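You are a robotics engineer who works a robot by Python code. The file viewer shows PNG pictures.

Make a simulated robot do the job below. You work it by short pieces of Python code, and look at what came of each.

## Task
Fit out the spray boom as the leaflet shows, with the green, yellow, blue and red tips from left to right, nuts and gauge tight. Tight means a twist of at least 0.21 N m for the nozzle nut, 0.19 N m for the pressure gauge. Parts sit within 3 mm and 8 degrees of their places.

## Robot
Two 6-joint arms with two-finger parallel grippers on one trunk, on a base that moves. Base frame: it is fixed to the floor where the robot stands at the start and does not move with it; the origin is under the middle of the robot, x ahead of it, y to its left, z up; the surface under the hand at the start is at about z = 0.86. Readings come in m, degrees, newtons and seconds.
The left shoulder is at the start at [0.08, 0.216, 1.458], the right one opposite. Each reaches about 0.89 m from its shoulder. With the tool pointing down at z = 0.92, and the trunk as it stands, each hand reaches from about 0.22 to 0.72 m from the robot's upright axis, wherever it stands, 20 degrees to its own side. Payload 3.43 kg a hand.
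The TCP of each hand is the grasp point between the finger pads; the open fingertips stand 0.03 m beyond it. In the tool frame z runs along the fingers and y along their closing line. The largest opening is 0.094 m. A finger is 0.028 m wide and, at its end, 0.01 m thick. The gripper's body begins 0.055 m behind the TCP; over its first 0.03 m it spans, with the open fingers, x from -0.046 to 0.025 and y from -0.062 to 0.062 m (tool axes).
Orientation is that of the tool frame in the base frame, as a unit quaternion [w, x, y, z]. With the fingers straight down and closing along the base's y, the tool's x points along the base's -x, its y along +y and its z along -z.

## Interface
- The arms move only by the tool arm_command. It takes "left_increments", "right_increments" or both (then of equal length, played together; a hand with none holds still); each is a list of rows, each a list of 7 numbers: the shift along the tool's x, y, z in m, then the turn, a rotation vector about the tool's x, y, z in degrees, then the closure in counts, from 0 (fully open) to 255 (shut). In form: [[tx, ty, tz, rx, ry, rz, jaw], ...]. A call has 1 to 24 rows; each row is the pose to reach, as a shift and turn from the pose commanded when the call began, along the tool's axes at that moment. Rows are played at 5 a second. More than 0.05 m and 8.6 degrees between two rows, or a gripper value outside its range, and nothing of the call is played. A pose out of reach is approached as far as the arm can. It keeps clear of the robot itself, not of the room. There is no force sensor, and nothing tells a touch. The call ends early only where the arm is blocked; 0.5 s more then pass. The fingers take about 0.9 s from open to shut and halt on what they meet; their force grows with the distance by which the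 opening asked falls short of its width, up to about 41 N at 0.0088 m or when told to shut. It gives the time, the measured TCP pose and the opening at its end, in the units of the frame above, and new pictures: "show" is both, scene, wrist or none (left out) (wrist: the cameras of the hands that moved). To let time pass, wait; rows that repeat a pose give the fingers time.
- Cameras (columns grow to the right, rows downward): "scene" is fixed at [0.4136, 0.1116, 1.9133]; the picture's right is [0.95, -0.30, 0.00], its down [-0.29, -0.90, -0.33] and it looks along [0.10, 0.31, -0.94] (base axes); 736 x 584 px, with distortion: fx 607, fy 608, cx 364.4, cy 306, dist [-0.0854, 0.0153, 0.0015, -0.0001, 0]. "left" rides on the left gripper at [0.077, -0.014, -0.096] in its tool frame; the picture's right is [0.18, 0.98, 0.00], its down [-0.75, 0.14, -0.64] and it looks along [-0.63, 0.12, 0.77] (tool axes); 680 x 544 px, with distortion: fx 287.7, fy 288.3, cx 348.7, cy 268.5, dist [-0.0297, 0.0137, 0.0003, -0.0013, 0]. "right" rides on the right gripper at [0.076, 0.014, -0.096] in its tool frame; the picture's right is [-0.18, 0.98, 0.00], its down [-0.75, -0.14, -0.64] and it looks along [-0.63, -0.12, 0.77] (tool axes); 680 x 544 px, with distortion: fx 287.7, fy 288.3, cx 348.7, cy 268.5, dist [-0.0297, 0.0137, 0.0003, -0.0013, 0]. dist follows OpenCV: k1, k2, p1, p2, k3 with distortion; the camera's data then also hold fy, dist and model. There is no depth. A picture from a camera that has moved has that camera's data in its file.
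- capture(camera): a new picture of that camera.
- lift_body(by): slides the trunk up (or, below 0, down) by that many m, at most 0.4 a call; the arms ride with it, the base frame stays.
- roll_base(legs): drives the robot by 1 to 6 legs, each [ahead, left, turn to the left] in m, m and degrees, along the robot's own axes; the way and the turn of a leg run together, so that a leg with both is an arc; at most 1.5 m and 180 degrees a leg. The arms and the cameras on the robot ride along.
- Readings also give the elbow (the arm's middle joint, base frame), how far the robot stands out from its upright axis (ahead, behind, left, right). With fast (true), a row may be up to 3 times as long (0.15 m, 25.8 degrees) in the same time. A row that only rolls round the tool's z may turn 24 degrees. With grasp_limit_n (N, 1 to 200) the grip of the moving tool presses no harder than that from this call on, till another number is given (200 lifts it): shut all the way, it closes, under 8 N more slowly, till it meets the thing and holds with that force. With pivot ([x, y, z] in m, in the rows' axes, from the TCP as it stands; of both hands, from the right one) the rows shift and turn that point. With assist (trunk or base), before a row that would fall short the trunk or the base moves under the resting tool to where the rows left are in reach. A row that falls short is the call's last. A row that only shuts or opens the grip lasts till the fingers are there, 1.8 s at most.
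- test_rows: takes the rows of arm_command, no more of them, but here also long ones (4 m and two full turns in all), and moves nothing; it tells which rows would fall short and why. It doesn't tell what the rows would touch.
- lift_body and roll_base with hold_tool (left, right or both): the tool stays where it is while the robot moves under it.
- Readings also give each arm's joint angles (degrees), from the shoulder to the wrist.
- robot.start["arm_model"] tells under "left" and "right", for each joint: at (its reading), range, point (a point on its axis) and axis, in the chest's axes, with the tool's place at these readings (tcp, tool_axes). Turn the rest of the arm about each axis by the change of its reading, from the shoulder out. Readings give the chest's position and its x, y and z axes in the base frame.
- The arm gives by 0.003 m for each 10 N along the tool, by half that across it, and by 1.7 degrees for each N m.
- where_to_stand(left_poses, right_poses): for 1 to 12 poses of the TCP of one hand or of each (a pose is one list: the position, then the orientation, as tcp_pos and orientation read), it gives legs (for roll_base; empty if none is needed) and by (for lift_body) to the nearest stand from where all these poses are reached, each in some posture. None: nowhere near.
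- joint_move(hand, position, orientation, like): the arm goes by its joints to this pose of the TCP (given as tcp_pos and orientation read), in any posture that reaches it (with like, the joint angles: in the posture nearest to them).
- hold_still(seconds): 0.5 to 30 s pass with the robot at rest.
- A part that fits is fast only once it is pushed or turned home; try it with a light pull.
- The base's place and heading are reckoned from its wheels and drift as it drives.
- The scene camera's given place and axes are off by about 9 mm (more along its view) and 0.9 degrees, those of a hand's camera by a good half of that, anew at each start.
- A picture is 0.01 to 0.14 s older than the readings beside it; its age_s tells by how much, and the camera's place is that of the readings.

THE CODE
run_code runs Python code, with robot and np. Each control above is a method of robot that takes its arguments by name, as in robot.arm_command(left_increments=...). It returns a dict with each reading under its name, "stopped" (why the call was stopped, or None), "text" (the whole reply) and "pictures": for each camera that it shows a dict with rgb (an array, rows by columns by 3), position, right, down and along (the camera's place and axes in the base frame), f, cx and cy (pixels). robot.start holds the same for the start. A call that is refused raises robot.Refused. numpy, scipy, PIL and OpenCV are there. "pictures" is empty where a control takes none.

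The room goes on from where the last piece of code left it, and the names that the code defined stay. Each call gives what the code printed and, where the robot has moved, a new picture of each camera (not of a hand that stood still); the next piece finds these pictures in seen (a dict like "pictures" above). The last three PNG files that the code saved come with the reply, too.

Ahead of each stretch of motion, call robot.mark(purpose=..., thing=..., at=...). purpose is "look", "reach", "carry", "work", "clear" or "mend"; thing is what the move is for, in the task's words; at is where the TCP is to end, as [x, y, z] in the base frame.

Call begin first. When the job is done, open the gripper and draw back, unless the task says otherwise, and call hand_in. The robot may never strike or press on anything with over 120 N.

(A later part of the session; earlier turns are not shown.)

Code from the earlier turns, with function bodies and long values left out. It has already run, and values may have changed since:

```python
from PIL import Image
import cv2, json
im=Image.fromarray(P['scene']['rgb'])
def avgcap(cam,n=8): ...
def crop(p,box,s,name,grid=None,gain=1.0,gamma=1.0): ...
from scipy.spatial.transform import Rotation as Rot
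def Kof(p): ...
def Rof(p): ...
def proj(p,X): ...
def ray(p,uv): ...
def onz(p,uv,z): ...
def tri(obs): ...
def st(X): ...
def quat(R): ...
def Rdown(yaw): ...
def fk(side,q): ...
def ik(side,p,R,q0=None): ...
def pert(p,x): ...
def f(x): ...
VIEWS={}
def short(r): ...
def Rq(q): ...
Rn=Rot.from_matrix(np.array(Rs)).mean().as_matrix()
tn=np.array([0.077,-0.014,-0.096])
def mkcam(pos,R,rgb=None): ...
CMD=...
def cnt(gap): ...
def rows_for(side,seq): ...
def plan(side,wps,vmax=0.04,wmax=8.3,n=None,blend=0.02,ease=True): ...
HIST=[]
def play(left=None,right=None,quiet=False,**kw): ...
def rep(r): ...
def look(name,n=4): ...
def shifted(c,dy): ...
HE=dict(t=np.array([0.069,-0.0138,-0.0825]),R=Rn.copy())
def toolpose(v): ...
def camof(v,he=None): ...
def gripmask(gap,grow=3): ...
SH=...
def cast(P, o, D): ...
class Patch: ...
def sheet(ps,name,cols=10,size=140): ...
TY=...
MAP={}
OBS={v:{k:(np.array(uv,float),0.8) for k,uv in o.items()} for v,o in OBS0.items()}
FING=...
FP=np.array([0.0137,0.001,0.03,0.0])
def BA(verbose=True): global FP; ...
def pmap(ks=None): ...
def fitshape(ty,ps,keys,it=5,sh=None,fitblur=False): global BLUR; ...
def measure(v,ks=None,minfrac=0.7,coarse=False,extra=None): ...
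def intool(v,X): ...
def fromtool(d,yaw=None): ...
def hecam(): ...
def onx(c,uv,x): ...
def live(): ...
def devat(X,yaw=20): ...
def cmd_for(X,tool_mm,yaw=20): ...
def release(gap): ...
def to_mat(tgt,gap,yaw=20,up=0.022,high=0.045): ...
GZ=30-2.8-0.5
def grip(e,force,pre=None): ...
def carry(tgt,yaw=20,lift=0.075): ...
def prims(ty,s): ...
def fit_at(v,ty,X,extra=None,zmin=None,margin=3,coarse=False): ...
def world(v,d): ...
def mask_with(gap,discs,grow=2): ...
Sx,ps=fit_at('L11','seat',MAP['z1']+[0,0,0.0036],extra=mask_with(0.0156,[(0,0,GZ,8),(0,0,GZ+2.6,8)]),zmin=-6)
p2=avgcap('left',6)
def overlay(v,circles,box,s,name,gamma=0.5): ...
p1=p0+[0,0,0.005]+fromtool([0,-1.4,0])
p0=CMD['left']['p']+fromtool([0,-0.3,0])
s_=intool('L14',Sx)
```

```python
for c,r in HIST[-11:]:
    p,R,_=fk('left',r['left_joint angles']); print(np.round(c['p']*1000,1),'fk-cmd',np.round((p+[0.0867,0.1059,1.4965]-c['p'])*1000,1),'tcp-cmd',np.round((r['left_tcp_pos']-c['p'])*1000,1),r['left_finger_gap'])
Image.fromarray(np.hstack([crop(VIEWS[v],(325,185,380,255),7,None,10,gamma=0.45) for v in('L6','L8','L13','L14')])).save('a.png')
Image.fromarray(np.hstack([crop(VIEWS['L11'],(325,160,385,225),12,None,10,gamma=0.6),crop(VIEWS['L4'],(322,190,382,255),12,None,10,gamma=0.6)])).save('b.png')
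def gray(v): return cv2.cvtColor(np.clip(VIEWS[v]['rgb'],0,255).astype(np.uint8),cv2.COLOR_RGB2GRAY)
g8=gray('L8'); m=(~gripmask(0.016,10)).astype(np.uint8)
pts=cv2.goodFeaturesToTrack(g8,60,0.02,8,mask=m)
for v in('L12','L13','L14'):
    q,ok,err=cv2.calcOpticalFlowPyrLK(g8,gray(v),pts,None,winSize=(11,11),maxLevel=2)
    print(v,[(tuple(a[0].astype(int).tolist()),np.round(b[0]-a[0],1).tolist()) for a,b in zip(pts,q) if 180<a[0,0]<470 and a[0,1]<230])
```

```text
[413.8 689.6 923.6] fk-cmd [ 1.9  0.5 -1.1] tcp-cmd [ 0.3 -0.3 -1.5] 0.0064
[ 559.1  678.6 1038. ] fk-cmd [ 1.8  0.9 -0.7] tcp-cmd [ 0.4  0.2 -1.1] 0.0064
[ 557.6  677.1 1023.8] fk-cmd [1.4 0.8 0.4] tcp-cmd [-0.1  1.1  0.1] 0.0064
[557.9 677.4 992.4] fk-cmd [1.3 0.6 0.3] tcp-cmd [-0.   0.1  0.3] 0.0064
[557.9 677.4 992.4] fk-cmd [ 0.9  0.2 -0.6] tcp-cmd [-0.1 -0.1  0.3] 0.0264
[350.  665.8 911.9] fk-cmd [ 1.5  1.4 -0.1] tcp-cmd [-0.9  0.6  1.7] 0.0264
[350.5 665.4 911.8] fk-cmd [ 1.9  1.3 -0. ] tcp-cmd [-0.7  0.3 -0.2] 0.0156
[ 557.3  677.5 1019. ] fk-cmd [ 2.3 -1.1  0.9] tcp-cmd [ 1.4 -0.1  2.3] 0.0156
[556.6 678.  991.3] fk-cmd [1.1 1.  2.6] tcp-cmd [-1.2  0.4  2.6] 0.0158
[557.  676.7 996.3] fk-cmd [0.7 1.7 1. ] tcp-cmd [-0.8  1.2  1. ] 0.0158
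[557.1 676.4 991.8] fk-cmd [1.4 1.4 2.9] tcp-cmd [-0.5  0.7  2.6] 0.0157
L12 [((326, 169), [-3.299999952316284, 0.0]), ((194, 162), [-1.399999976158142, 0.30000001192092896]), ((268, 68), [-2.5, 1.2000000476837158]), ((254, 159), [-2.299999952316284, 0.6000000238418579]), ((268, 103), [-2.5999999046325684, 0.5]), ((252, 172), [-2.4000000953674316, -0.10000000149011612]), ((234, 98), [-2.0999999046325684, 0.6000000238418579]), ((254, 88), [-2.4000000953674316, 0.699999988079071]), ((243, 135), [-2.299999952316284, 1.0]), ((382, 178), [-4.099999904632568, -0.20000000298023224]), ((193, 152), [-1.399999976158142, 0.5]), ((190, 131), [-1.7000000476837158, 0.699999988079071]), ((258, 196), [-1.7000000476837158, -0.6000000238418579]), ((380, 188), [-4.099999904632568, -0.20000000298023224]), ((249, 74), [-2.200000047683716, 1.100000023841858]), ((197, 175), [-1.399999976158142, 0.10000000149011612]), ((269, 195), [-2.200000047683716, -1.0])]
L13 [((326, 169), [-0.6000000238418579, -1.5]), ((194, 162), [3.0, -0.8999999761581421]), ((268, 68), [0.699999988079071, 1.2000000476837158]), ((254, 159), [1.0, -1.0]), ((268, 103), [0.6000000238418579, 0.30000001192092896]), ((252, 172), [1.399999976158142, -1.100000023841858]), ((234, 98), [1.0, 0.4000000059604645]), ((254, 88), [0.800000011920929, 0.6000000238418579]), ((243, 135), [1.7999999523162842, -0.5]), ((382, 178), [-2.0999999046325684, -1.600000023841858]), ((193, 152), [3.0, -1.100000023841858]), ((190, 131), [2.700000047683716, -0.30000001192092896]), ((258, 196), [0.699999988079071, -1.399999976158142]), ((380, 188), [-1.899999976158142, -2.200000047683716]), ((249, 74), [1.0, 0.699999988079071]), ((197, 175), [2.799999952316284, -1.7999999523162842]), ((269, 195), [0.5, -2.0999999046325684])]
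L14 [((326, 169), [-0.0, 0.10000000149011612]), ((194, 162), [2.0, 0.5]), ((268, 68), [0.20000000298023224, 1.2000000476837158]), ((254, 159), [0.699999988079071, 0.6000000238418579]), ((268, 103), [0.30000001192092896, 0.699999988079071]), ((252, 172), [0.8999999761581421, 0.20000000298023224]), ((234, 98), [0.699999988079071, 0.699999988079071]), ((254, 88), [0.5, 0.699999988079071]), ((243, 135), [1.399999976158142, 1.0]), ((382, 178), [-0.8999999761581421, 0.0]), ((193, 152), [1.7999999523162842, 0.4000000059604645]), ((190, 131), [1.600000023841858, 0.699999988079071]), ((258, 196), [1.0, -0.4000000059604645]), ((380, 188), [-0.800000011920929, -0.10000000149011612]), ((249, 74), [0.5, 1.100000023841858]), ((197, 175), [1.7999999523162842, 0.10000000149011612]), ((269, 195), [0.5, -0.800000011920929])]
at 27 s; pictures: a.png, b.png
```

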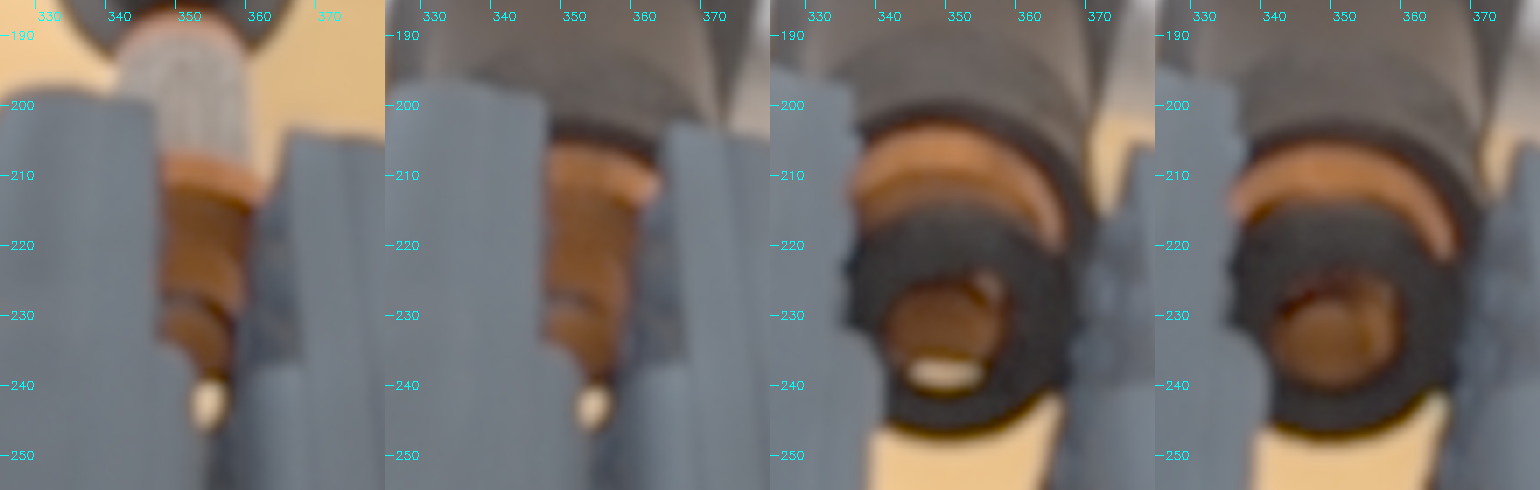

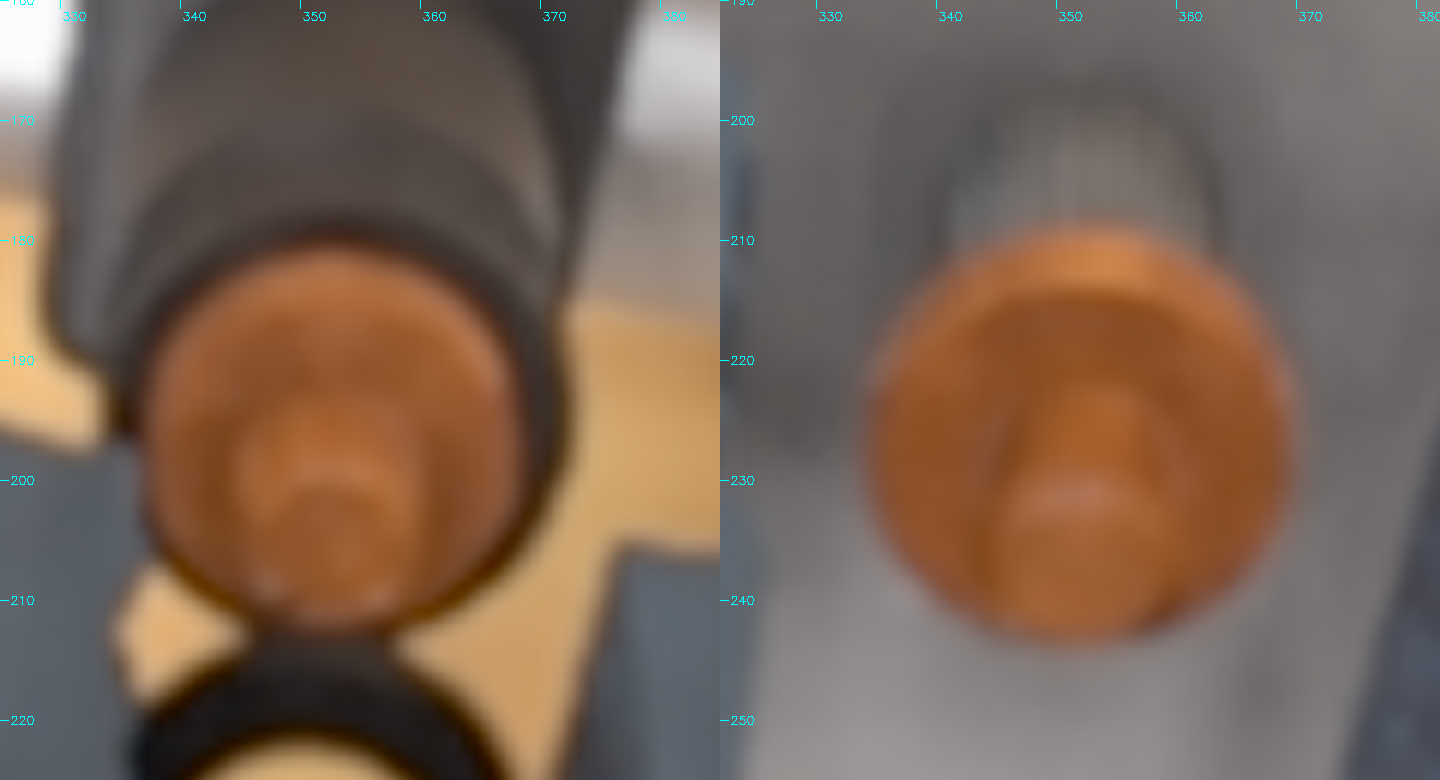

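```python
from scipy.ndimage import map_coordinates
LM={}; LOBS={}
HW=6
gx,gy=np.meshgrid(np.arange(-HW,HW+1),np.arange(-HW,HW+1)); GW=np.exp(-(gx**2+gy**2)/2/3.5**2).ravel()**0.5
def samp(img,uv): return cv2.remap(img,uv[:,0].astype(np.float32)[None],uv[:,1].astype(np.float32)[None],cv2.INTER_CUBIC,borderMode=cv2.BORDER_REPLICATE)[0]
def vimg(v):
    if 'f32' not in VIEWS[v]: VIEWS[v]['f32']=np.ascontiguousarray(VIEWS[v]['rgb'],np.float32); VIEWS[v]['gm']=gripmask(max(VIEWS[v]['gap'],0.0),9)|VIEWS[v].get('held',False); VIEWS[v]['gm'][170:260,325:380]=True
    return VIEWS[v]['f32']
def track(l,v,cams,search=3):
    c=cams[v]; cr=cams[l['ref']]; X=l['X']
    d1=X-c['position']; d0=X-cr['position']; n1,n0=np.linalg.norm(d1),np.linalg.norm(d0)
    if d1@d0/n1/n0<np.cos(np.radians(16)) or not 0.65<n1/n0<1.5 or d1@c['along']<0.5*n1: return
    uv=proj(c,X)[0]; I=vimg(v)
    if not(10<uv[0]<670 and 10<uv[1]<534) or VIEWS[v]['gm'][int(uv[1]),int(uv[0])]: return
    G=np.c_[gx.ravel(),gy.ravel()].astype(float); W=onz(c,uv+G,X[2]); ur=proj(cr,W); ur+=l['uv']-proj(cr,X)[0]
    T=samp(vimg(l['ref']),ur); w=GW[:,None]
    def nrm(a): a=(a-(a*w*w).sum(0)/(w*w).sum())*w; return a.ravel()/(np.linalg.norm(a)+1e-6)
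    t=nrm(T); d=np.zeros(2)
    if search: d=np.array(max((nrm(samp(I,uv+G+(a,b)))@t-0.002*(a*a+b*b)**.5,a,b) for a in range(-search,search+1,max(1,search//2)) for b in range(-search,search+1,max(1,search//2)))[1:],float)
    for i in range(8):
        r=nrm(samp(I,uv+G+d))-t; J=np.stack([nrm(samp(I,uv+G+d+e*.5))-nrm(samp(I,uv+G+d-e*.5)) for e in np.eye(2)],1)
        H=J.T@J; s=-np.linalg.solve(H+1e-4*np.eye(2),J.T@r); d+=np.clip(s,-1,1)
        if np.abs(s).max()<0.01: break
    e2=r@r
    if e2>0.12 or np.abs(d).max()>search+2.5: return
    C=np.linalg.inv(H+1e-6*np.eye(2))*(e2+0.003)*0.15+np.eye(2)*0.08**2
    return uv+d,np.linalg.cholesky(np.linalg.inv(C)).T
def seed(ref,chain,n=70,region=None):
    vimg(ref); m=(~VIEWS[ref]['gm']).astype(np.uint8); m[:12]=0; m[:,:12]=0; m[:,-12:]=0
    if region is not None: m&=region
    c=camof(VIEWS[ref])
    for l in LM.values():
        if l['ref']==ref or ref in l['obs']: cv2.circle(m,tuple(np.int32(proj(c,l['X'])[0]).tolist()),8,0,-1)
    P=cv2.goodFeaturesToTrack(gray(ref),n,0.01,10,mask=m,blockSize=5); cur=P.copy(); prev=ref; obs=[[(c,p[0].astype(float))] for p in P]; good=np.ones(len(P),bool)
    for v in chain:
        cv_=camof(VIEWS[v]); g=proj(cv_,onz(camof(VIEWS[prev]),cur[:,0],0.89)).astype(np.float32)[:,None]
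        cur,ok,_=cv2.calcOpticalFlowPyrLK(gray(prev),gray(v),cur,g,winSize=(11,11),maxLevel=2,flags=cv2.OPTFLOW_USE_INITIAL_FLOW); good&=ok[:,0]>0; prev=v
        for o,p in zip(obs,cur): o.append((cv_,p[0].astype(float)))
    k=0
    for o,g,p in zip(obs,good,P):
        if not g: continue
        X,e=tri(o); dist=np.linalg.norm(X-c['position'])
        if max(e)/dist*288<2.0 and -0.2<X[2]<1.1 and (X-c['position'])@c['along']>0.08:
            X=c['position']+ray(c,p[0])*dist; LM[len(LM)]=dict(ref=ref,uv=p[0].astype(float),X=X,obs={ref:(p[0].astype(float),np.eye(2)/0.1)}); k+=1
    print('seeded',k)
def trackall(vs,search=3):
    cams={v:camof(VIEWS[v]) for v in VIEWS if v[0]=='L'}
    for l in LM.values():
        if l.get('dead'): continue
        for v in vs:
            if v==l['ref']: continue
            o=track(l,v,cams,search)
            if o: l['obs'][v]=o
            else: l['obs'].pop(v,None)
# Gauss-Newton bundle adjustment with analytic structure (numeric per-block derivatives)
def readdev(v):
    V=VIEWS[v]; c=V['cmd']; R=Rdown(c['yaw']); Rm=Rof(V)@Rn.T
    rot=Rot.from_matrix(Rm@R.T).as_rotvec(); a=V['position']-Rm@TN2-c['p']
    if 'tcp' in V: a=(a+V['tcp']-c['p'])/2
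    return np.r_[a,rot]
TN2=np.array([0.0762,-0.0139,-0.0962])
_h={tuple(np.round(c['p'],5)):r['left_tcp_pos'] for c,r in HIST}
for v,V in VIEWS.items():
    if v[0]=='L' and tuple(np.round(V['cmd']['p'],5)) in _h: V['tcp']=np.array(_h[tuple(np.round(V['cmd']['p'],5))])
def look(name,n=4):
    p=avgcap('left',n); p['cmd']=dict(CMD['left']); p['gap']=HIST[-1][1]['left_finger_gap']; p['tcp']=np.array(HIST[-1][1]['left_tcp_pos']); VIEWS[name]=p; OBS[name]={}
    p['dev']=readdev(name)*0.5; return p
BIAS=np.zeros(6)
def BA(show=2,its=6):
    global FP,BIAS
    vs=[v for v in OBS]; ks=[k for k in MAP if any(k in OBS[v] for v in vs)]; ls=[i for i,l in LM.items() if len(l['obs'])>=2 and not l.get('dead')]
    o_v=16; o_x=o_v+6*len(vs); keys=ks+ls; N=o_x+3*len(keys); ix={k:o_x+3*i for i,k in enumerate(keys)}
    x=np.r_[HE['t'],Rot.from_matrix(HE['R']@Rn.T).as_rotvec(),FP,BIAS,np.concatenate([VIEWS[v].get('dev',np.zeros(6)) for v in vs]),np.concatenate([MAP[k] for k in ks]+[LM[i]['X'] for i in ls])]
    D={}
    for v in vs:
        o=[(ix[k],OBS[v][k][0],np.eye(2)/OBS[v][k][1]) for k in OBS[v] if k in ix]+[(ix[i],*LM[i]['obs'][v]) for i in ls if v in LM[i]['obs']]
        D[v]=(np.array([a[0] for a in o],int),np.array([a[1] for a in o]),np.array([a[2] for a in o]),readdev(v))
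    groups={}
    for k in ks: groups.setdefault(TY[k],[]).append(ix[k]+2)
    x_init=x.copy(); rms={}
    for it in range(its):
        H=np.zeros((N,N)); g=np.zeros(N); cost=0
        def add(idx,J,r):
            nonlocal cost
            J=np.atleast_2d(J); r=np.atleast_1d(r); H[np.ix_(idx,idx)]+=J.T@J; g[idx]+=J.T@r; cost+=r@r/2
        for i,v in enumerate(vs):
            pi,uv,Wt,rd=D[v]; vi=list(range(o_v+6*i,o_v+6*i+6)); c=VIEWS[v]['cmd']; Rd=Rdown(c['yaw'])
            sp,sr_=VIEWS[v].get('sig',(0.0008,np.radians(0.12))); s=1/np.r_[np.ones(3)*sp,np.ones(3)*sr_]; add(vi,np.diag(s),x[vi]*s)
            s=1/np.r_[[0.0007]*3,[np.radians(0.1)]*3]*(0.2 if v=='L0' else 1); add(vi+list(range(10,16)),np.c_[np.diag(s),np.diag(s)],(x[vi]+x[10:16]-rd)*s)
            if not len(pi): continue
            X=x[pi[:,None]+np.arange(3)]
            def pr(y,X):
                R=Rot.from_rotvec(y[9:12]).as_matrix()@Rd; return proj(mkcam(c['p']+y[6:9]+R@y[:3],R@Rot.from_rotvec(y[3:6]).as_matrix()@Rn),X)
            ci=list(range(6))+vi; y=x[ci]; u0=pr(y,X)
            Jc=np.stack([(pr(y+e*1e-6,X)-u0)/1e-6 for e in np.eye(12)],-1); Jx=np.stack([(pr(y,X+e*1e-6)-u0)/1e-6 for e in np.eye(3)],-1)
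            r=np.einsum('nij,nj->ni',Wt,u0-uv); w=1/np.sqrt(1+(r**2).sum(1)/6); rms[v]=(len(pi),np.median(np.linalg.norm(r,axis=1)))
            J=np.einsum('nij,njk->nik',Wt,np.concatenate([Jc,Jx],-1))*w[:,None,None]; r=r*w[:,None]
            for n in range(len(pi)): add(ci+[pi[n],pi[n]+1,pi[n]+2],J[n],r[n])
        def ff(y):
            fp=y[6:10]; e=proj(mkcam(y[:3],Rot.from_rotvec(y[3:6]).as_matrix()@Rn),[[fp[3]+sx*fp[0],sy*(gp/2+fp[1]),fp[2]] for _,gp,sx,sy in FING])-np.array([a[0] for a in FING])
            return np.r_[e.ravel()/0.4,(fp[0]-.014)/.001,(fp[1]-.001)/.001,(fp[2]-.03)/.0003,fp[3]/.0004,y[3:6]/np.radians(0.6)]
        r=ff(x[:10]); add(list(range(10)),np.stack([(ff(x[:10]+e*1e-6)-r)/1e-6 for e in np.eye(10)],1),r)
        s=1/np.r_[[0.001]*3,[np.radians(0.2)]*3]; add(list(range(10,16)),np.diag(s),x[10:16]*s)
        for gi in groups.values():
            if len(gi)>1: A=(np.eye(len(gi))-1/len(gi))/0.0001; add(gi,A,A@x[gi])
        for k in keys:
            ii=[ix[k],ix[k]+1,ix[k]+2]; s=1/(0.02 if x_init[ii[2]]>0.8 else 0.2); add(ii,np.eye(3)*s,(x[ii]-x_init[ii])*s)
        st_=-np.linalg.solve(H,g); x+=st_
        if np.abs(st_[:o_x]).max()<1e-5: break
    HE['t']=x[:3].copy(); HE['R']=Rot.from_rotvec(x[3:6]).as_matrix()@Rn; FP=x[6:10].copy(); BIAS=x[10:16].copy()
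    for i,v in enumerate(vs): VIEWS[v]['dev']=x[o_v+6*i:o_v+6*i+6].copy()
    for k in ks: MAP[k]=x[ix[k]:ix[k]+3].copy()
    for k in ls: LM[k]['X']=x[ix[k]:ix[k]+3].copy()
    if show:
        print('cost',round(cost),'HE',np.round(HE['t']*1000,2),np.round(np.degrees(x[3:6]),2),'bias',np.round(BIAS[:3]*1000,1),np.round(np.degrees(BIAS[3:]),2))
        for v in vs[-show:]: d=VIEWS[v]['dev']; print(' ',v,np.round(rms.get(v,(0,0)),1),'dev',np.round(d[:3]*1000,2),np.round(np.degrees(d[3:]),2))
VIEWS['L14']['sig']=(0.003,np.radians(0.4))
BA(0); seed('L11',['L13','L8'],80); seed('L7',['L6'],30)
BV=['L6','L7','L8','L11','L12','L13','L14']
for i in range(3): trackall(BV,3 if i==0 else 0); BA(0)
BA(15); pmap(['z1','z2'])
for v in BV: print(v,intool(v,MAP['z1']))
im=crop(VIEWS['L11'],(0,0,680,420),2,None)
for l in LM.values():
    if 'L11' in l['obs']: u=l['obs']['L11'][0]*2; cv2.circle(im,(int(u[0]),int(u[1])),3,(0,255,0),-1); cv2.putText(im,f"{l['X'][2]:.3f}",(int(u[0]),int(u[1])),0,0.4,(255,0,255),1)
Image.fromarray(im).save('a.png')
```

```text
Traceback (most recent call last):
  File "code34", line 119, in <module>
    BA(0); seed('L11',['L13','L8'],80); seed('L7',['L6'],30)
           ~~~~^^^^^^^^^^^^^^^^^^^^^^^
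  File "code34", line 38, in seed
    cur,ok,_=cv2.calcOpticalFlowPyrLK(gray(prev),gray(v),cur,g,winSize=(11,11),maxLevel=2,flags=cv2.OPTFLOW_USE_INITIAL_FLOW); good&=ok[:,0]>0; prev=v
             ~~~~~~~~~~~~~~~~~~~~~~~~^^^^^^^^^^^^^^^^^^^^^^^^^^^^^^^^^^^^^^^^^^^^^^^^^^^^^^^^^^^^^^^^^^^^^^^^^^^^^^^^^^^^^^^^
cv2.error: OpenCV(4.12.0) :-1: error: (-5:Bad argument) in function 'calcOpticalFlowPyrLK'
> Overload resolution failed:
>  - Layout of the output array nextPts is incompatible with cv::Mat
>  - Expected Ptr<cv::UMat> for argument 'nextPts'
at 27 s; pictures: none, as the robot has not moved
```

```python
def seed(ref,chain,n=70,region=None):
    vimg(ref); m=(~VIEWS[ref]['gm']).astype(np.uint8); m[:12]=0; m[:,:12]=0; m[:,-12:]=0
    if region is not None: m&=region
    c=camof(VIEWS[ref])
    for l in LM.values():
        if l['ref']==ref or ref in l['obs']: cv2.circle(m,tuple(np.int32(proj(c,l['X'])[0]).tolist()),8,0,-1)
    P=cv2.goodFeaturesToTrack(gray(ref),n,0.01,10,mask=m,blockSize=5); cur=P.copy(); prev=ref; obs=[[(c,p[0].astype(float))] for p in P]; good=np.ones(len(P),bool)
    for v in chain:
        cv_=camof(VIEWS[v]); g=np.ascontiguousarray(proj(cv_,onz(camof(VIEWS[prev]),cur[:,0],0.89)).astype(np.float32).reshape(-1,1,2))
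        cur,ok,_=cv2.calcOpticalFlowPyrLK(gray(prev),gray(v),cur,g,winSize=(11,11),maxLevel=2,flags=cv2.OPTFLOW_USE_INITIAL_FLOW); good&=ok[:,0]>0; prev=v
        for o,p in zip(obs,cur): o.append((cv_,p[0].astype(float)))
    k=0
    for o,g,p in zip(obs,good,P):
        if not g: continue
        X,e=tri(o); dist=np.linalg.norm(X-c['position'])
        if max(e)/dist*288<2.0 and -0.2<X[2]<1.1 and (X-c['position'])@c['along']>0.08:
            X=c['position']+ray(c,p[0])*dist; LM[len(LM)]=dict(ref=ref,uv=p[0].astype(float),X=X,obs={ref:(p[0].astype(float),np.eye(2)/0.1)}); k+=1
    print('seeded',k)
seed('L11',['L13','L8'],80); seed('L7',['L6'],30)
BV=['L6','L7','L8','L11','L12','L13','L14']
for i in range(3): trackall(BV,3 if i==0 else 0); BA(0)
BA(15); pmap(['z1','z2'])
for v in BV: print(v,intool(v,MAP['z1']))
im=crop(VIEWS['L11'],(0,0,680,420),2,None)
for l in LM.values():
    if 'L11' in l['obs']: u=l['obs']['L11'][0]*2; cv2.circle(im,(int(u[0]),int(u[1])),3,(0,255,0),-1); cv2.putText(im,f"{l['X'][2]:.3f}",(int(u[0]),int(u[1])),0,0.4,(255,0,255),1)
Image.fromarray(im).save('a.png')
```

```text
seeded 53
seeded 30
cost 266 HE [ 69.44 -12.33 -82.65] [ 0.57 -0.13  0.21] bias [ 0.   0.1 -0.1] [ 0.08  0.11 -0.09]
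  L2 [18.   0.5] dev [ 0.55  1.26 -0.72] [-0.01  0.01  0.09]
  L1 [14.   0.6] dev [-1.77 -1.58  1.45] [ 0.1  -0.1   0.11]
  L3 [11.   0.7] dev [-0.36  0.72  0.3 ] [-0.12 -0.06  0.01]
  L0 [10.   0.7] dev [1.41 1.28 0.12] [-0.01 -0.02  0.06]
  L4 [8.  0.6] dev [ 0.07 -0.87 -0.99] [ 0.05 -0.07 -0.02]
  L5 [7.  0.2] dev [ 0.38 -0.94 -1.02] [-0.02  0.02 -0.04]
  L6 [84.   0.8] dev [ 0.11  0.34 -0.47] [ 0.03  0.05 -0.02]
  L7 [84.   0.6] dev [-0.36  0.37  0.16] [-0.01  0.03 -0.03]
  L8 [68.   0.7] dev [-0.   -0.02 -0.07] [-0.05  0.02 -0.05]
  L9 [6.  0.3] dev [-0.54 -0.05 -0.17] [-0.01  0.   -0.04]
  L10 [5.  0.1] dev [ 0.03 -0.09 -0.05] [ 0.03  0.04 -0.05]
  L11 [83.   0.7] dev [ 1.01 -1.1   1.24] [ 0.03  0.11 -0.03]
  L12 [64.   0.7] dev [-0.91  0.4   3.54] [ 0.18 -0.21 -0.06]
  L13 [70.   0.6] dev [-0.5   0.61  0.8 ] [ 0.11 -0.06 -0.05]
  L14 [68.   0.7] dev [-0.58  0.27  3.04] [ 0.25 -0.2  -0.04]
z1 [0.5572 0.6775 0.9579] | z2 [0.6059 0.5465 0.9579] | 
L6 [ 2.2948 -0.7869 79.6347]
L7 [ 0.0001  0.0364 66.0522]
L8 [ 0.6128  0.3011 34.4759]
L11 [ 0.5639  1.3496 62.3471]
L12 [-0.9917 -1.5204 36.9261]
L13 [-0.6398 -0.1776 39.191 ]
L14 [-0.712   0.3632 36.9305]
at 27 s; pictures: a.png
```

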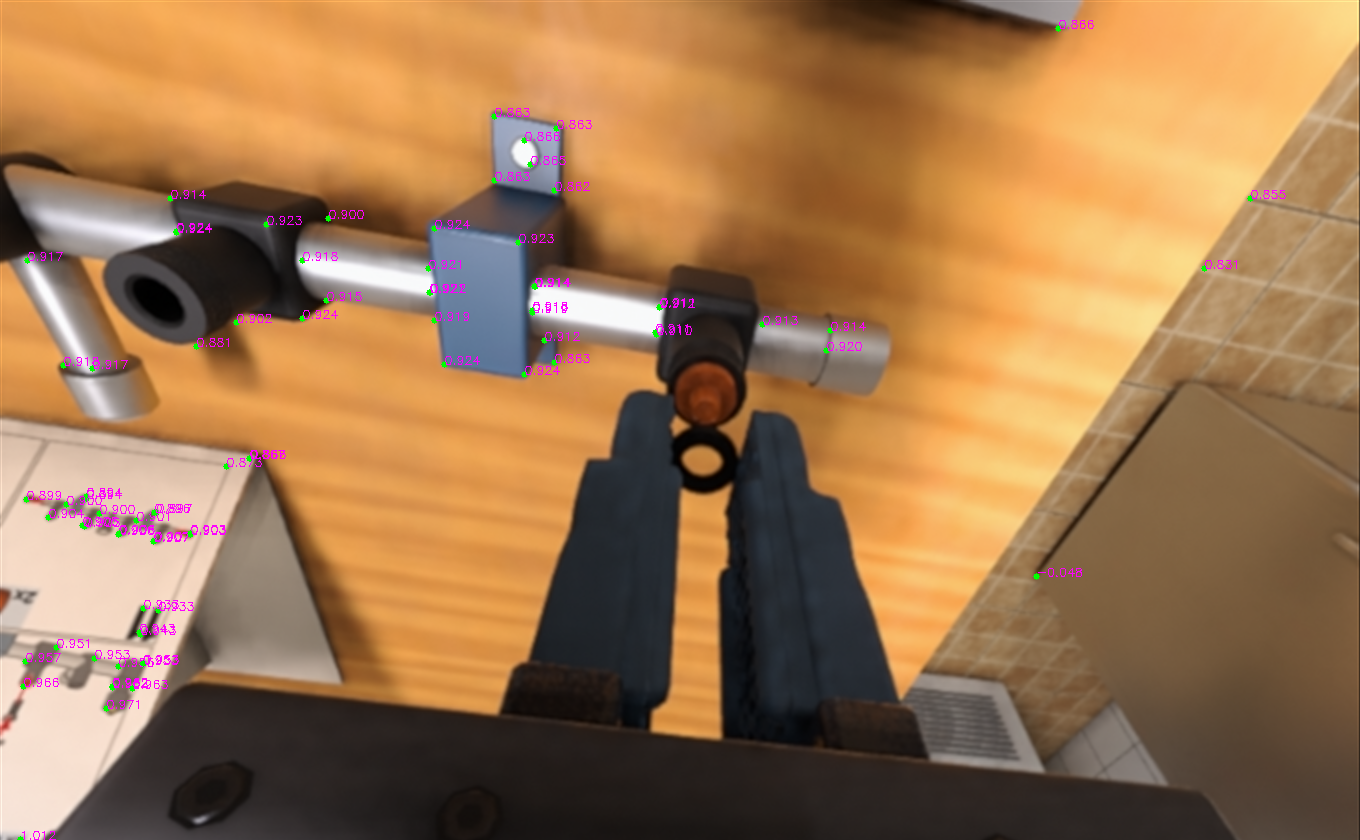

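```python
print('gasket on peg',intool('L10',MAP['g4']))
m=gripmask(0.0156,1); m[:215,335:372]=True
G,pg=fit_at('L11','held_g',world('L11',[0,0,intool('L10',MAP['g4'])[2]]),extra=m); print('L11 held',intool('L11',G),pg.uv)
Sx,ps=fit_at('L11','seat',MAP['z1']+[0,0,0.0036],extra=mask_with(0.0156,[(0,0,GZ,8),(0,0,GZ+2.6,8)]),zmin=-6); print('strainer-nozzle',intool('L11',Sx)-intool('L11',MAP['z1']))
for v in('L11','L12','L13','L14'):
    col=VIEWS[v]['rgb'][205:252,348:353].mean(1); print(v,np.round(col[:,0]).astype(int).tolist())
c=hecam()
for z in(26.7,25.7,24.7): print(z,proj(c,np.array([[8.3,0,z+2.6],[5,0,z],[-4.4,0,z+2.6],[-7.7,0,z]])/1000)[:,1])
for v in('L13','L14'): s_=intool(v,Sx); print(v,s_,proj(c,np.array([s_+[8.25,0,3.6],s_+[4,0,-6.1],s_+[-4,0,-6.1]])/1000)[:,1])
```

```text
gasket on peg [ 0.234   0.2235 27.0184]
L11 held [-0.0009  0.1816 27.0186] [350.8237 231.8717]
strainer-nozzle [-0.0924 -0.3516 -3.6005]
L11 [101, 101, 100, 99, 93, 81, 68, 49, 31, 22, 18, 13, 10, 9, 9, 9, 19, 58, 118, 170, 192, 197, 197, 197, 196, 196, 195, 195, 194, 194, 192, 173, 123, 62, 20, 9, 7, 7, 8, 10, 25, 77, 148, 203, 221, 223, 225]
L12 [19, 36, 68, 96, 110, 113, 107, 89, 65, 43, 28, 20, 15, 13, 12, 11, 10, 10, 12, 15, 17, 18, 19, 20, 26, 33, 38, 40, 40, 39, 38, 37, 34, 29, 19, 10, 7, 7, 9, 9, 10, 11, 23, 68, 134, 186, 205]
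L13 [115, 128, 128, 116, 89, 67, 59, 55, 47, 35, 26, 20, 16, 14, 13, 11, 11, 10, 10, 10, 10, 14, 21, 27, 31, 33, 36, 38, 38, 37, 36, 45, 84, 115, 102, 59, 20, 9, 9, 9, 10, 11, 24, 70, 137, 191, 211]
L14 [24, 51, 82, 102, 110, 112, 106, 88, 64, 41, 27, 19, 15, 14, 13, 12, 11, 11, 12, 15, 16, 16, 16, 25, 40, 50, 50, 48, 45, 42, 41, 41, 41, 38, 29, 16, 9, 7, 9, 9, 10, 11, 19, 54, 122, 182, 205]
26.7 [213.1655 222.6888 237.0119 245.9647]
25.7 [214.3039 223.8858 238.2213 247.2254]
24.7 [215.4565 225.0977 239.4448 248.5008]
L13 [-0.7443 -0.5282 35.5907] [203.9529 222.5738 237.2126]
L14 [-0.8277  0.0185 33.3299] [206.6267 225.5896 240.2954]
at 27 s; pictures: none, as the robot has not moved
```

```python
def loc(v,ks=None,loaded=False,show=1,**k):
    if loaded: VIEWS[v]['sig']=(0.003,np.radians(0.4))
    measure(v,ks if ks is not None else live(),**k); trackall([v],4); BA(0,3); trackall([v],0); BA(show,3)
p0=CMD['left']['p'].copy(); p1=p0+fromtool([-0.8,-0.3,0])
robot.mark(purpose='mend',thing='gasket',at=list(p1))
r=play([(p0+[0,0,0.004],20,255),(p1+[0,0,0.0045],20,255),(p1+[0,0,0.0035],20,255),(p1+[0,0,0.0018],20,255),(p1,20,255)]); look('L15',6)
loc('L15',['z2','sL'],True)
s_=intool('L15',Sx); print('strainer',s_)
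overlay('L15',[(s_[0],s_[1],s_[2]-6.1,3.2,(0,255,0)),(s_[0],s_[1],s_[2]+3.6,8.25,(0,255,0)),(0,0.18,25.3,8,(255,255,0)),(0,0.18,25.3,4.8,(255,255,0))],(315,185,390,260),14,'a.png',0.4)
```

```text
t=28.3 cmd=[0.558  0.6764 0.9918] yaw=20.0 meas-cmd mm=[-1.1  1.2  2. ] rot=[ 0.38 -0.17 -0.3 ] gap=0.0156 q=[42.1, 29.3, 0.0, 67.3, -0.2, -96.4, -22.4] chest=1.4968
cost 290 HE [ 69.44 -12.33 -82.66] [ 0.57 -0.12  0.21] bias [ 0.1  0.1 -0.1] [ 0.09  0.11 -0.1 ]
  L15 [68.   0.5] dev [-0.41  0.69  2.29] [ 0.17 -0.12 -0.03]
strainer [ 0.2081  0.0068 32.5759]
at 28 s; pictures: scene, a.png
```

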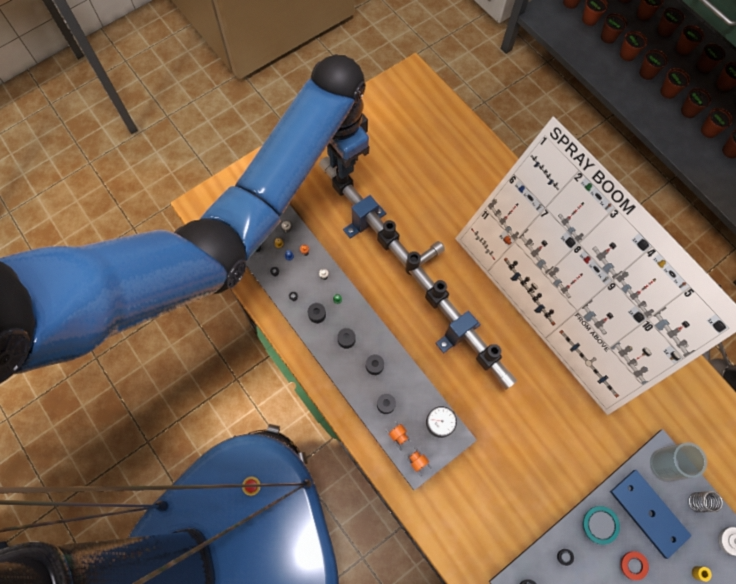

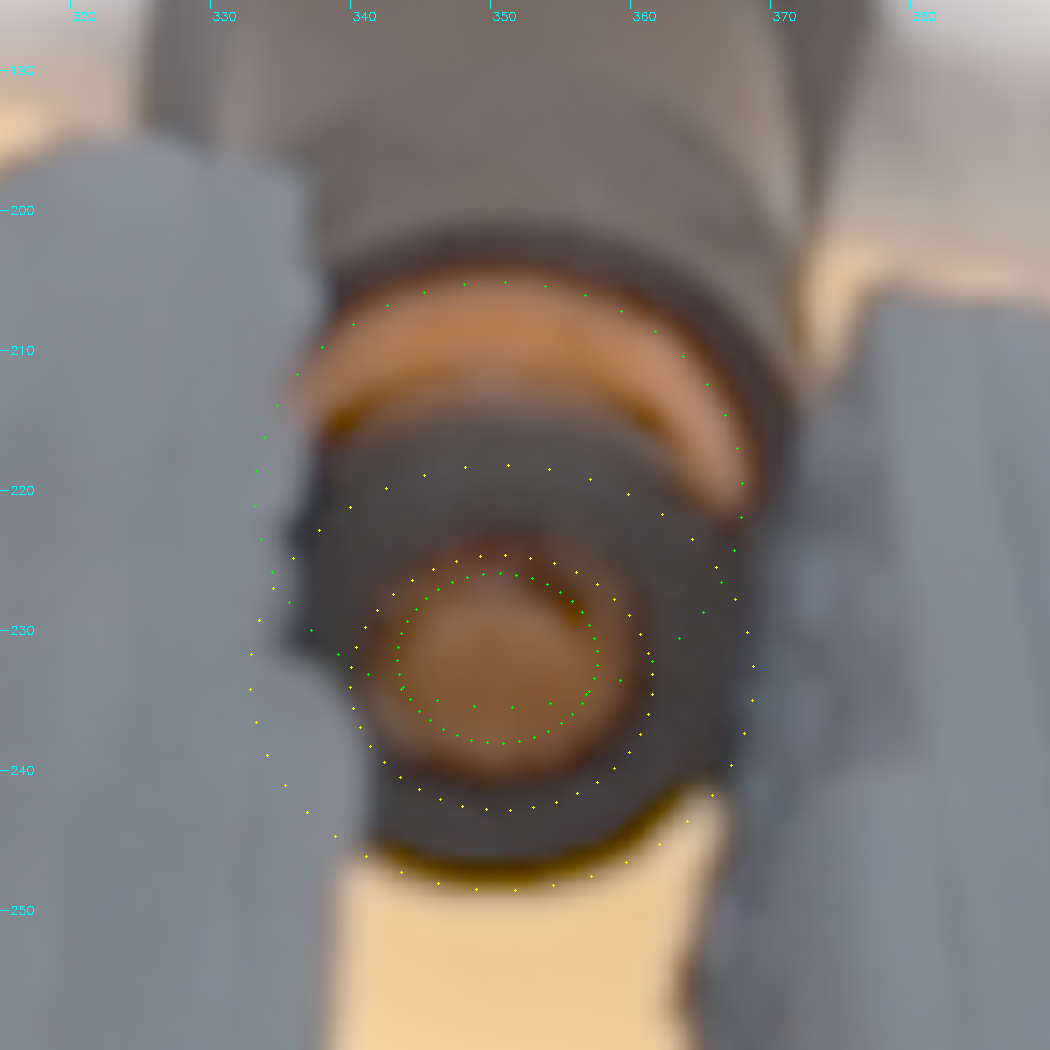

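```python
robot.mark(purpose='clear',thing='gasket',at=list(CMD['left']['p']))
r=release(0.026); rep(r); look('L16',6)
loc('L16',['z2','sL'])
s_=intool('L16',Sx); print('strainer',s_)
overlay('L16',[(s_[0],s_[1],s_[2]-6.1,3.2,(0,255,0)),(s_[0],s_[1],s_[2]+3.6,8.25,(0,255,0)),(s_[0],s_[1],s_[2]-2.6,8,(255,255,0))],(315,185,390,260),14,'a.png',0.45)
```

```text
t=29.1 cmd=[0.558  0.6764 0.9918] yaw=20.0 meas-cmd mm=[-0.3 -0.2 -1. ] rot=[-0.13  0.09 -0.19] gap=0.026 q=[42.2, 29.4, 0.0, 66.8, 0.1, -96.3, -22.4] chest=1.4971
cost 295 HE [ 69.44 -12.33 -82.66] [ 0.58 -0.12  0.21] bias [ 0.   0.1 -0.1] [ 0.07  0.11 -0.1 ]
  L16 [62.   0.6] dev [-0.17 -0.03 -0.6 ] [-0.23  0.01 -0.04]
strainer [ 0.0451  0.9522 29.6824]
at 29 s; pictures: scene, left, a.png
```

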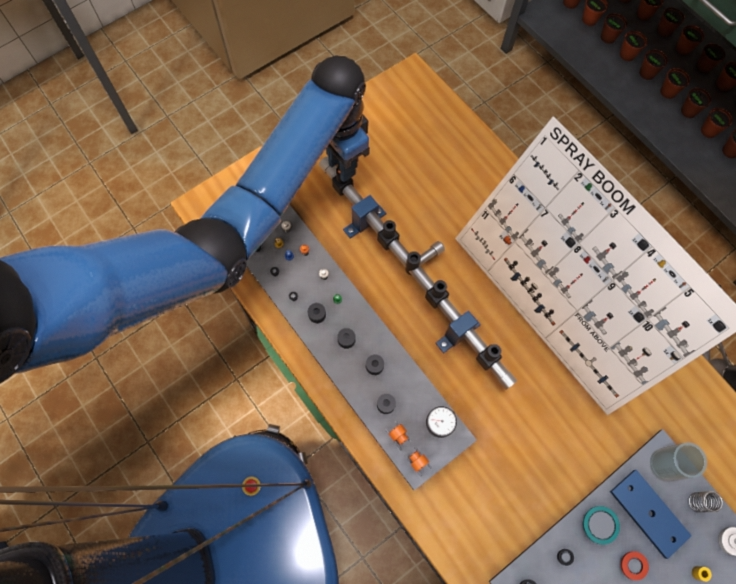

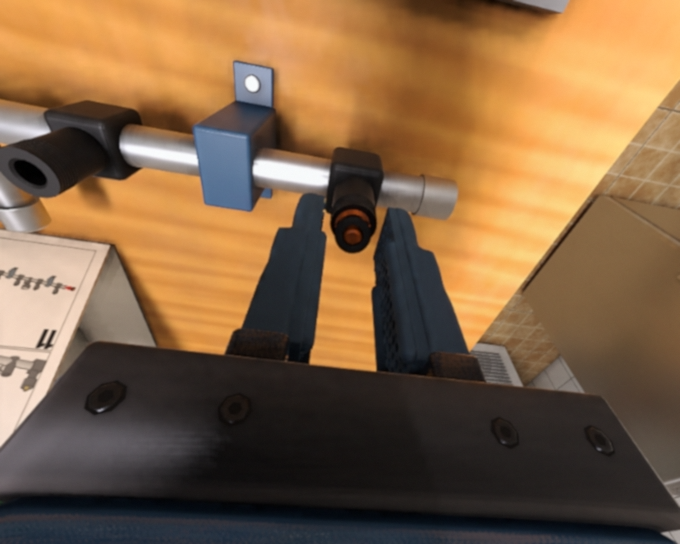

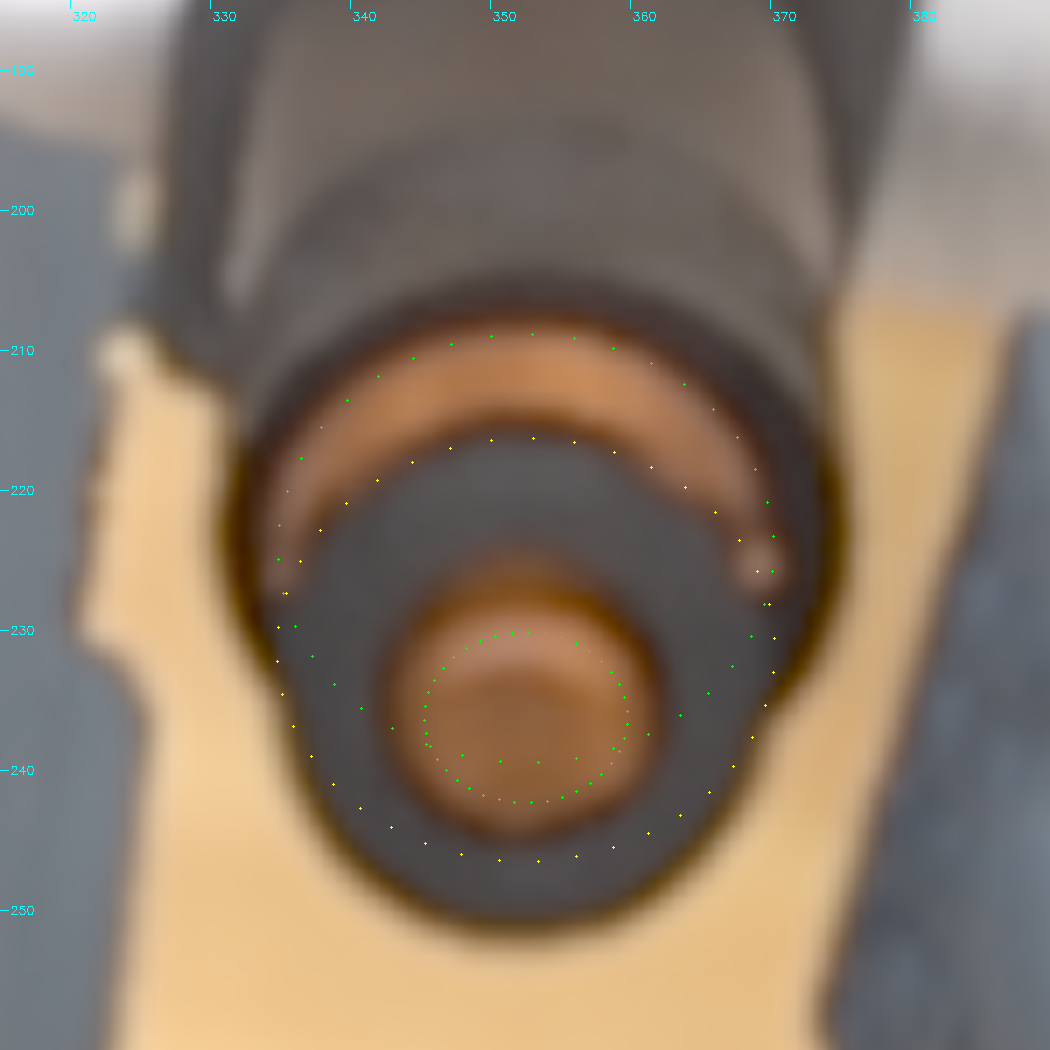

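```python
p0=CMD['left']['p'].copy(); p1=p0+fromtool([0,0.7,0]); zf=(30-s_[2])/1000   # lift that puts the fingertips level with the flange top
robot.mark(purpose='mend',thing='gasket',at=list(p1+[0,0,zf+0.001]))
g=cnt(0.0105)
r=play([(p0+[0,0,0.007],20,cnt(0.026)),(p1+[0,0,0.0105],20,cnt(0.024)),(p1+[0,0,0.0105],20,g)],quiet=True)
r=play([(p1+[0,0,zf+d],20,g) for d in(0.008,0.0055,0.003,0.001)]); look('L17',6)
loc('L17',['z2','sL'],True)
s_=intool('L17',Sx); print('strainer',s_)
overlay('L17',[(s_[0],s_[1],s_[2]-6.1,3.2,(0,255,0)),(s_[0],s_[1],s_[2]+3.6,8.25,(0,255,0)),(s_[0],s_[1],s_[2]-2.6,8,(255,255,0))],(315,185,390,260),14,'a.png',0.45)
```

```text
t=32.4 cmd=[0.5578 0.6771 0.9931] yaw=20.0 meas-cmd mm=[-1.   0.   1.5] rot=[ 0.36 -0.05 -0.19] gap=0.0115 q=[42.2, 29.2, 0.0, 67.6, -0.2, -96.5, -22.5] chest=1.4967
cost 305 HE [ 69.44 -12.35 -82.67] [ 0.57 -0.12  0.2 ] bias [ 0.   0.2 -0.1] [ 0.08  0.11 -0.1 ]
  L17 [68.   0.5] dev [-0.51 -0.11  1.9 ] [ 0.28 -0.14 -0.06]
strainer [-0.1179 -0.0364 33.5054]
at 32 s; pictures: scene, left, a.png
```

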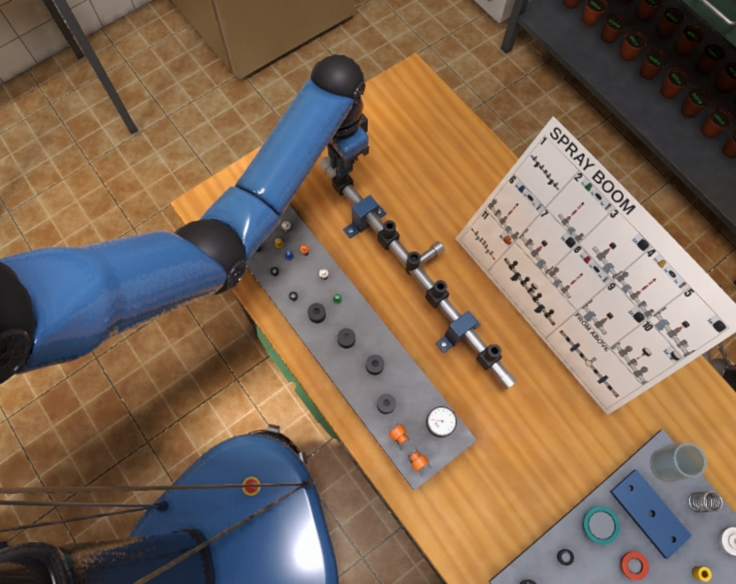

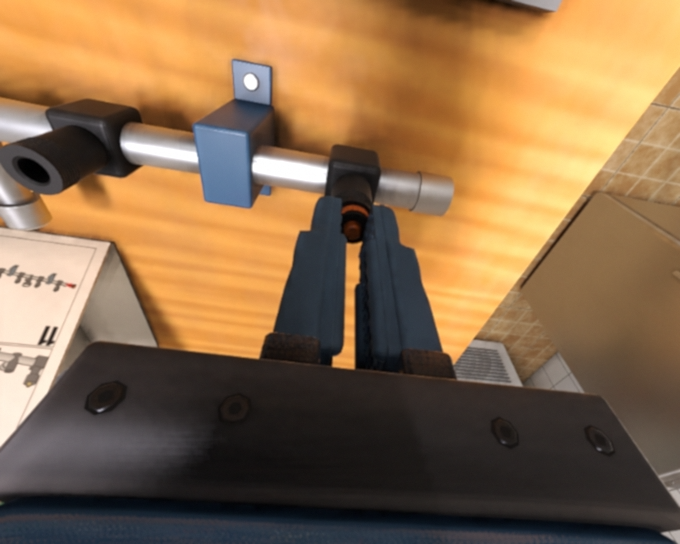

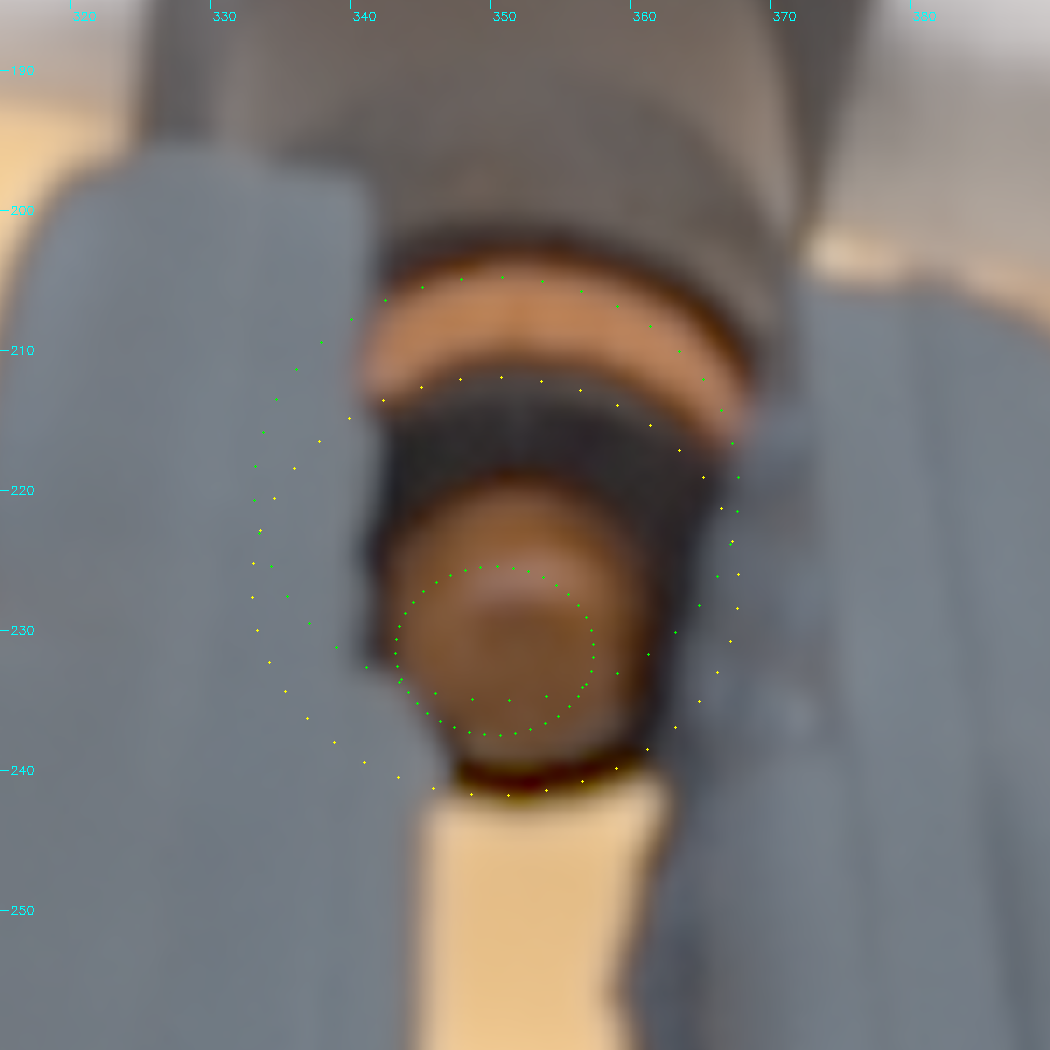

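```python
SH['seat'].update(tf=4.3); SH['seatg'].update(tf=4.3,ri=4.3,t=2.7)
Sx,ps=fit_at('L17','seatg',MAP['z1']+[0,0,0.0043],extra=gripmask(0.0115,1),zmin=-7); print('strainer-nozzle',intool('L17',Sx)-intool('L17',MAP['z1']))
sheet([ps],'b.png',cols=1,size=300)
TZ=17.8
tgt=cmd_for(MAP['green'],[0,0,TZ])
def devat(X,yaw=20): return np.zeros(3)
tgt=cmd_for(MAP['green'],[0,0,TZ])
robot.mark(purpose='reach',thing='green tip',at=list(tgt))
r=play(to_mat(tgt,0.024)); look('L18',6)
loc('L18'); print(intool('L18',MAP['green']))
crop(VIEWS['L18'],(290,170,420,280),9,'a.png',10,gamma=0.6)
```

```text
strainer-nozzle [ 0.0134  0.2856 -4.299 ]
t=34.9 cmd=[0.4875 0.4708 0.9059] yaw=20.0 meas-cmd mm=[-0.6 -0.5 -0.4] rot=[ 0.21  0.15 -0.19] gap=0.0238 q=[24.8, 0.0, 0.0, 92.4, -0.2, -92.5, -5.1] chest=1.4966
cost 308 HE [ 69.32 -12.4  -82.71] [ 0.53 -0.07  0.22] bias [-0.   0.1 -0.1] [ 0.08  0.12 -0.1 ]
  L18 [6.  0.4] dev [-0.06 -0.35  0.45] [ 0.05  0.07 -0.05]
[-0.0771  0.5603 18.268 ]
at 35 s; pictures: scene, left, b.png, a.png
```

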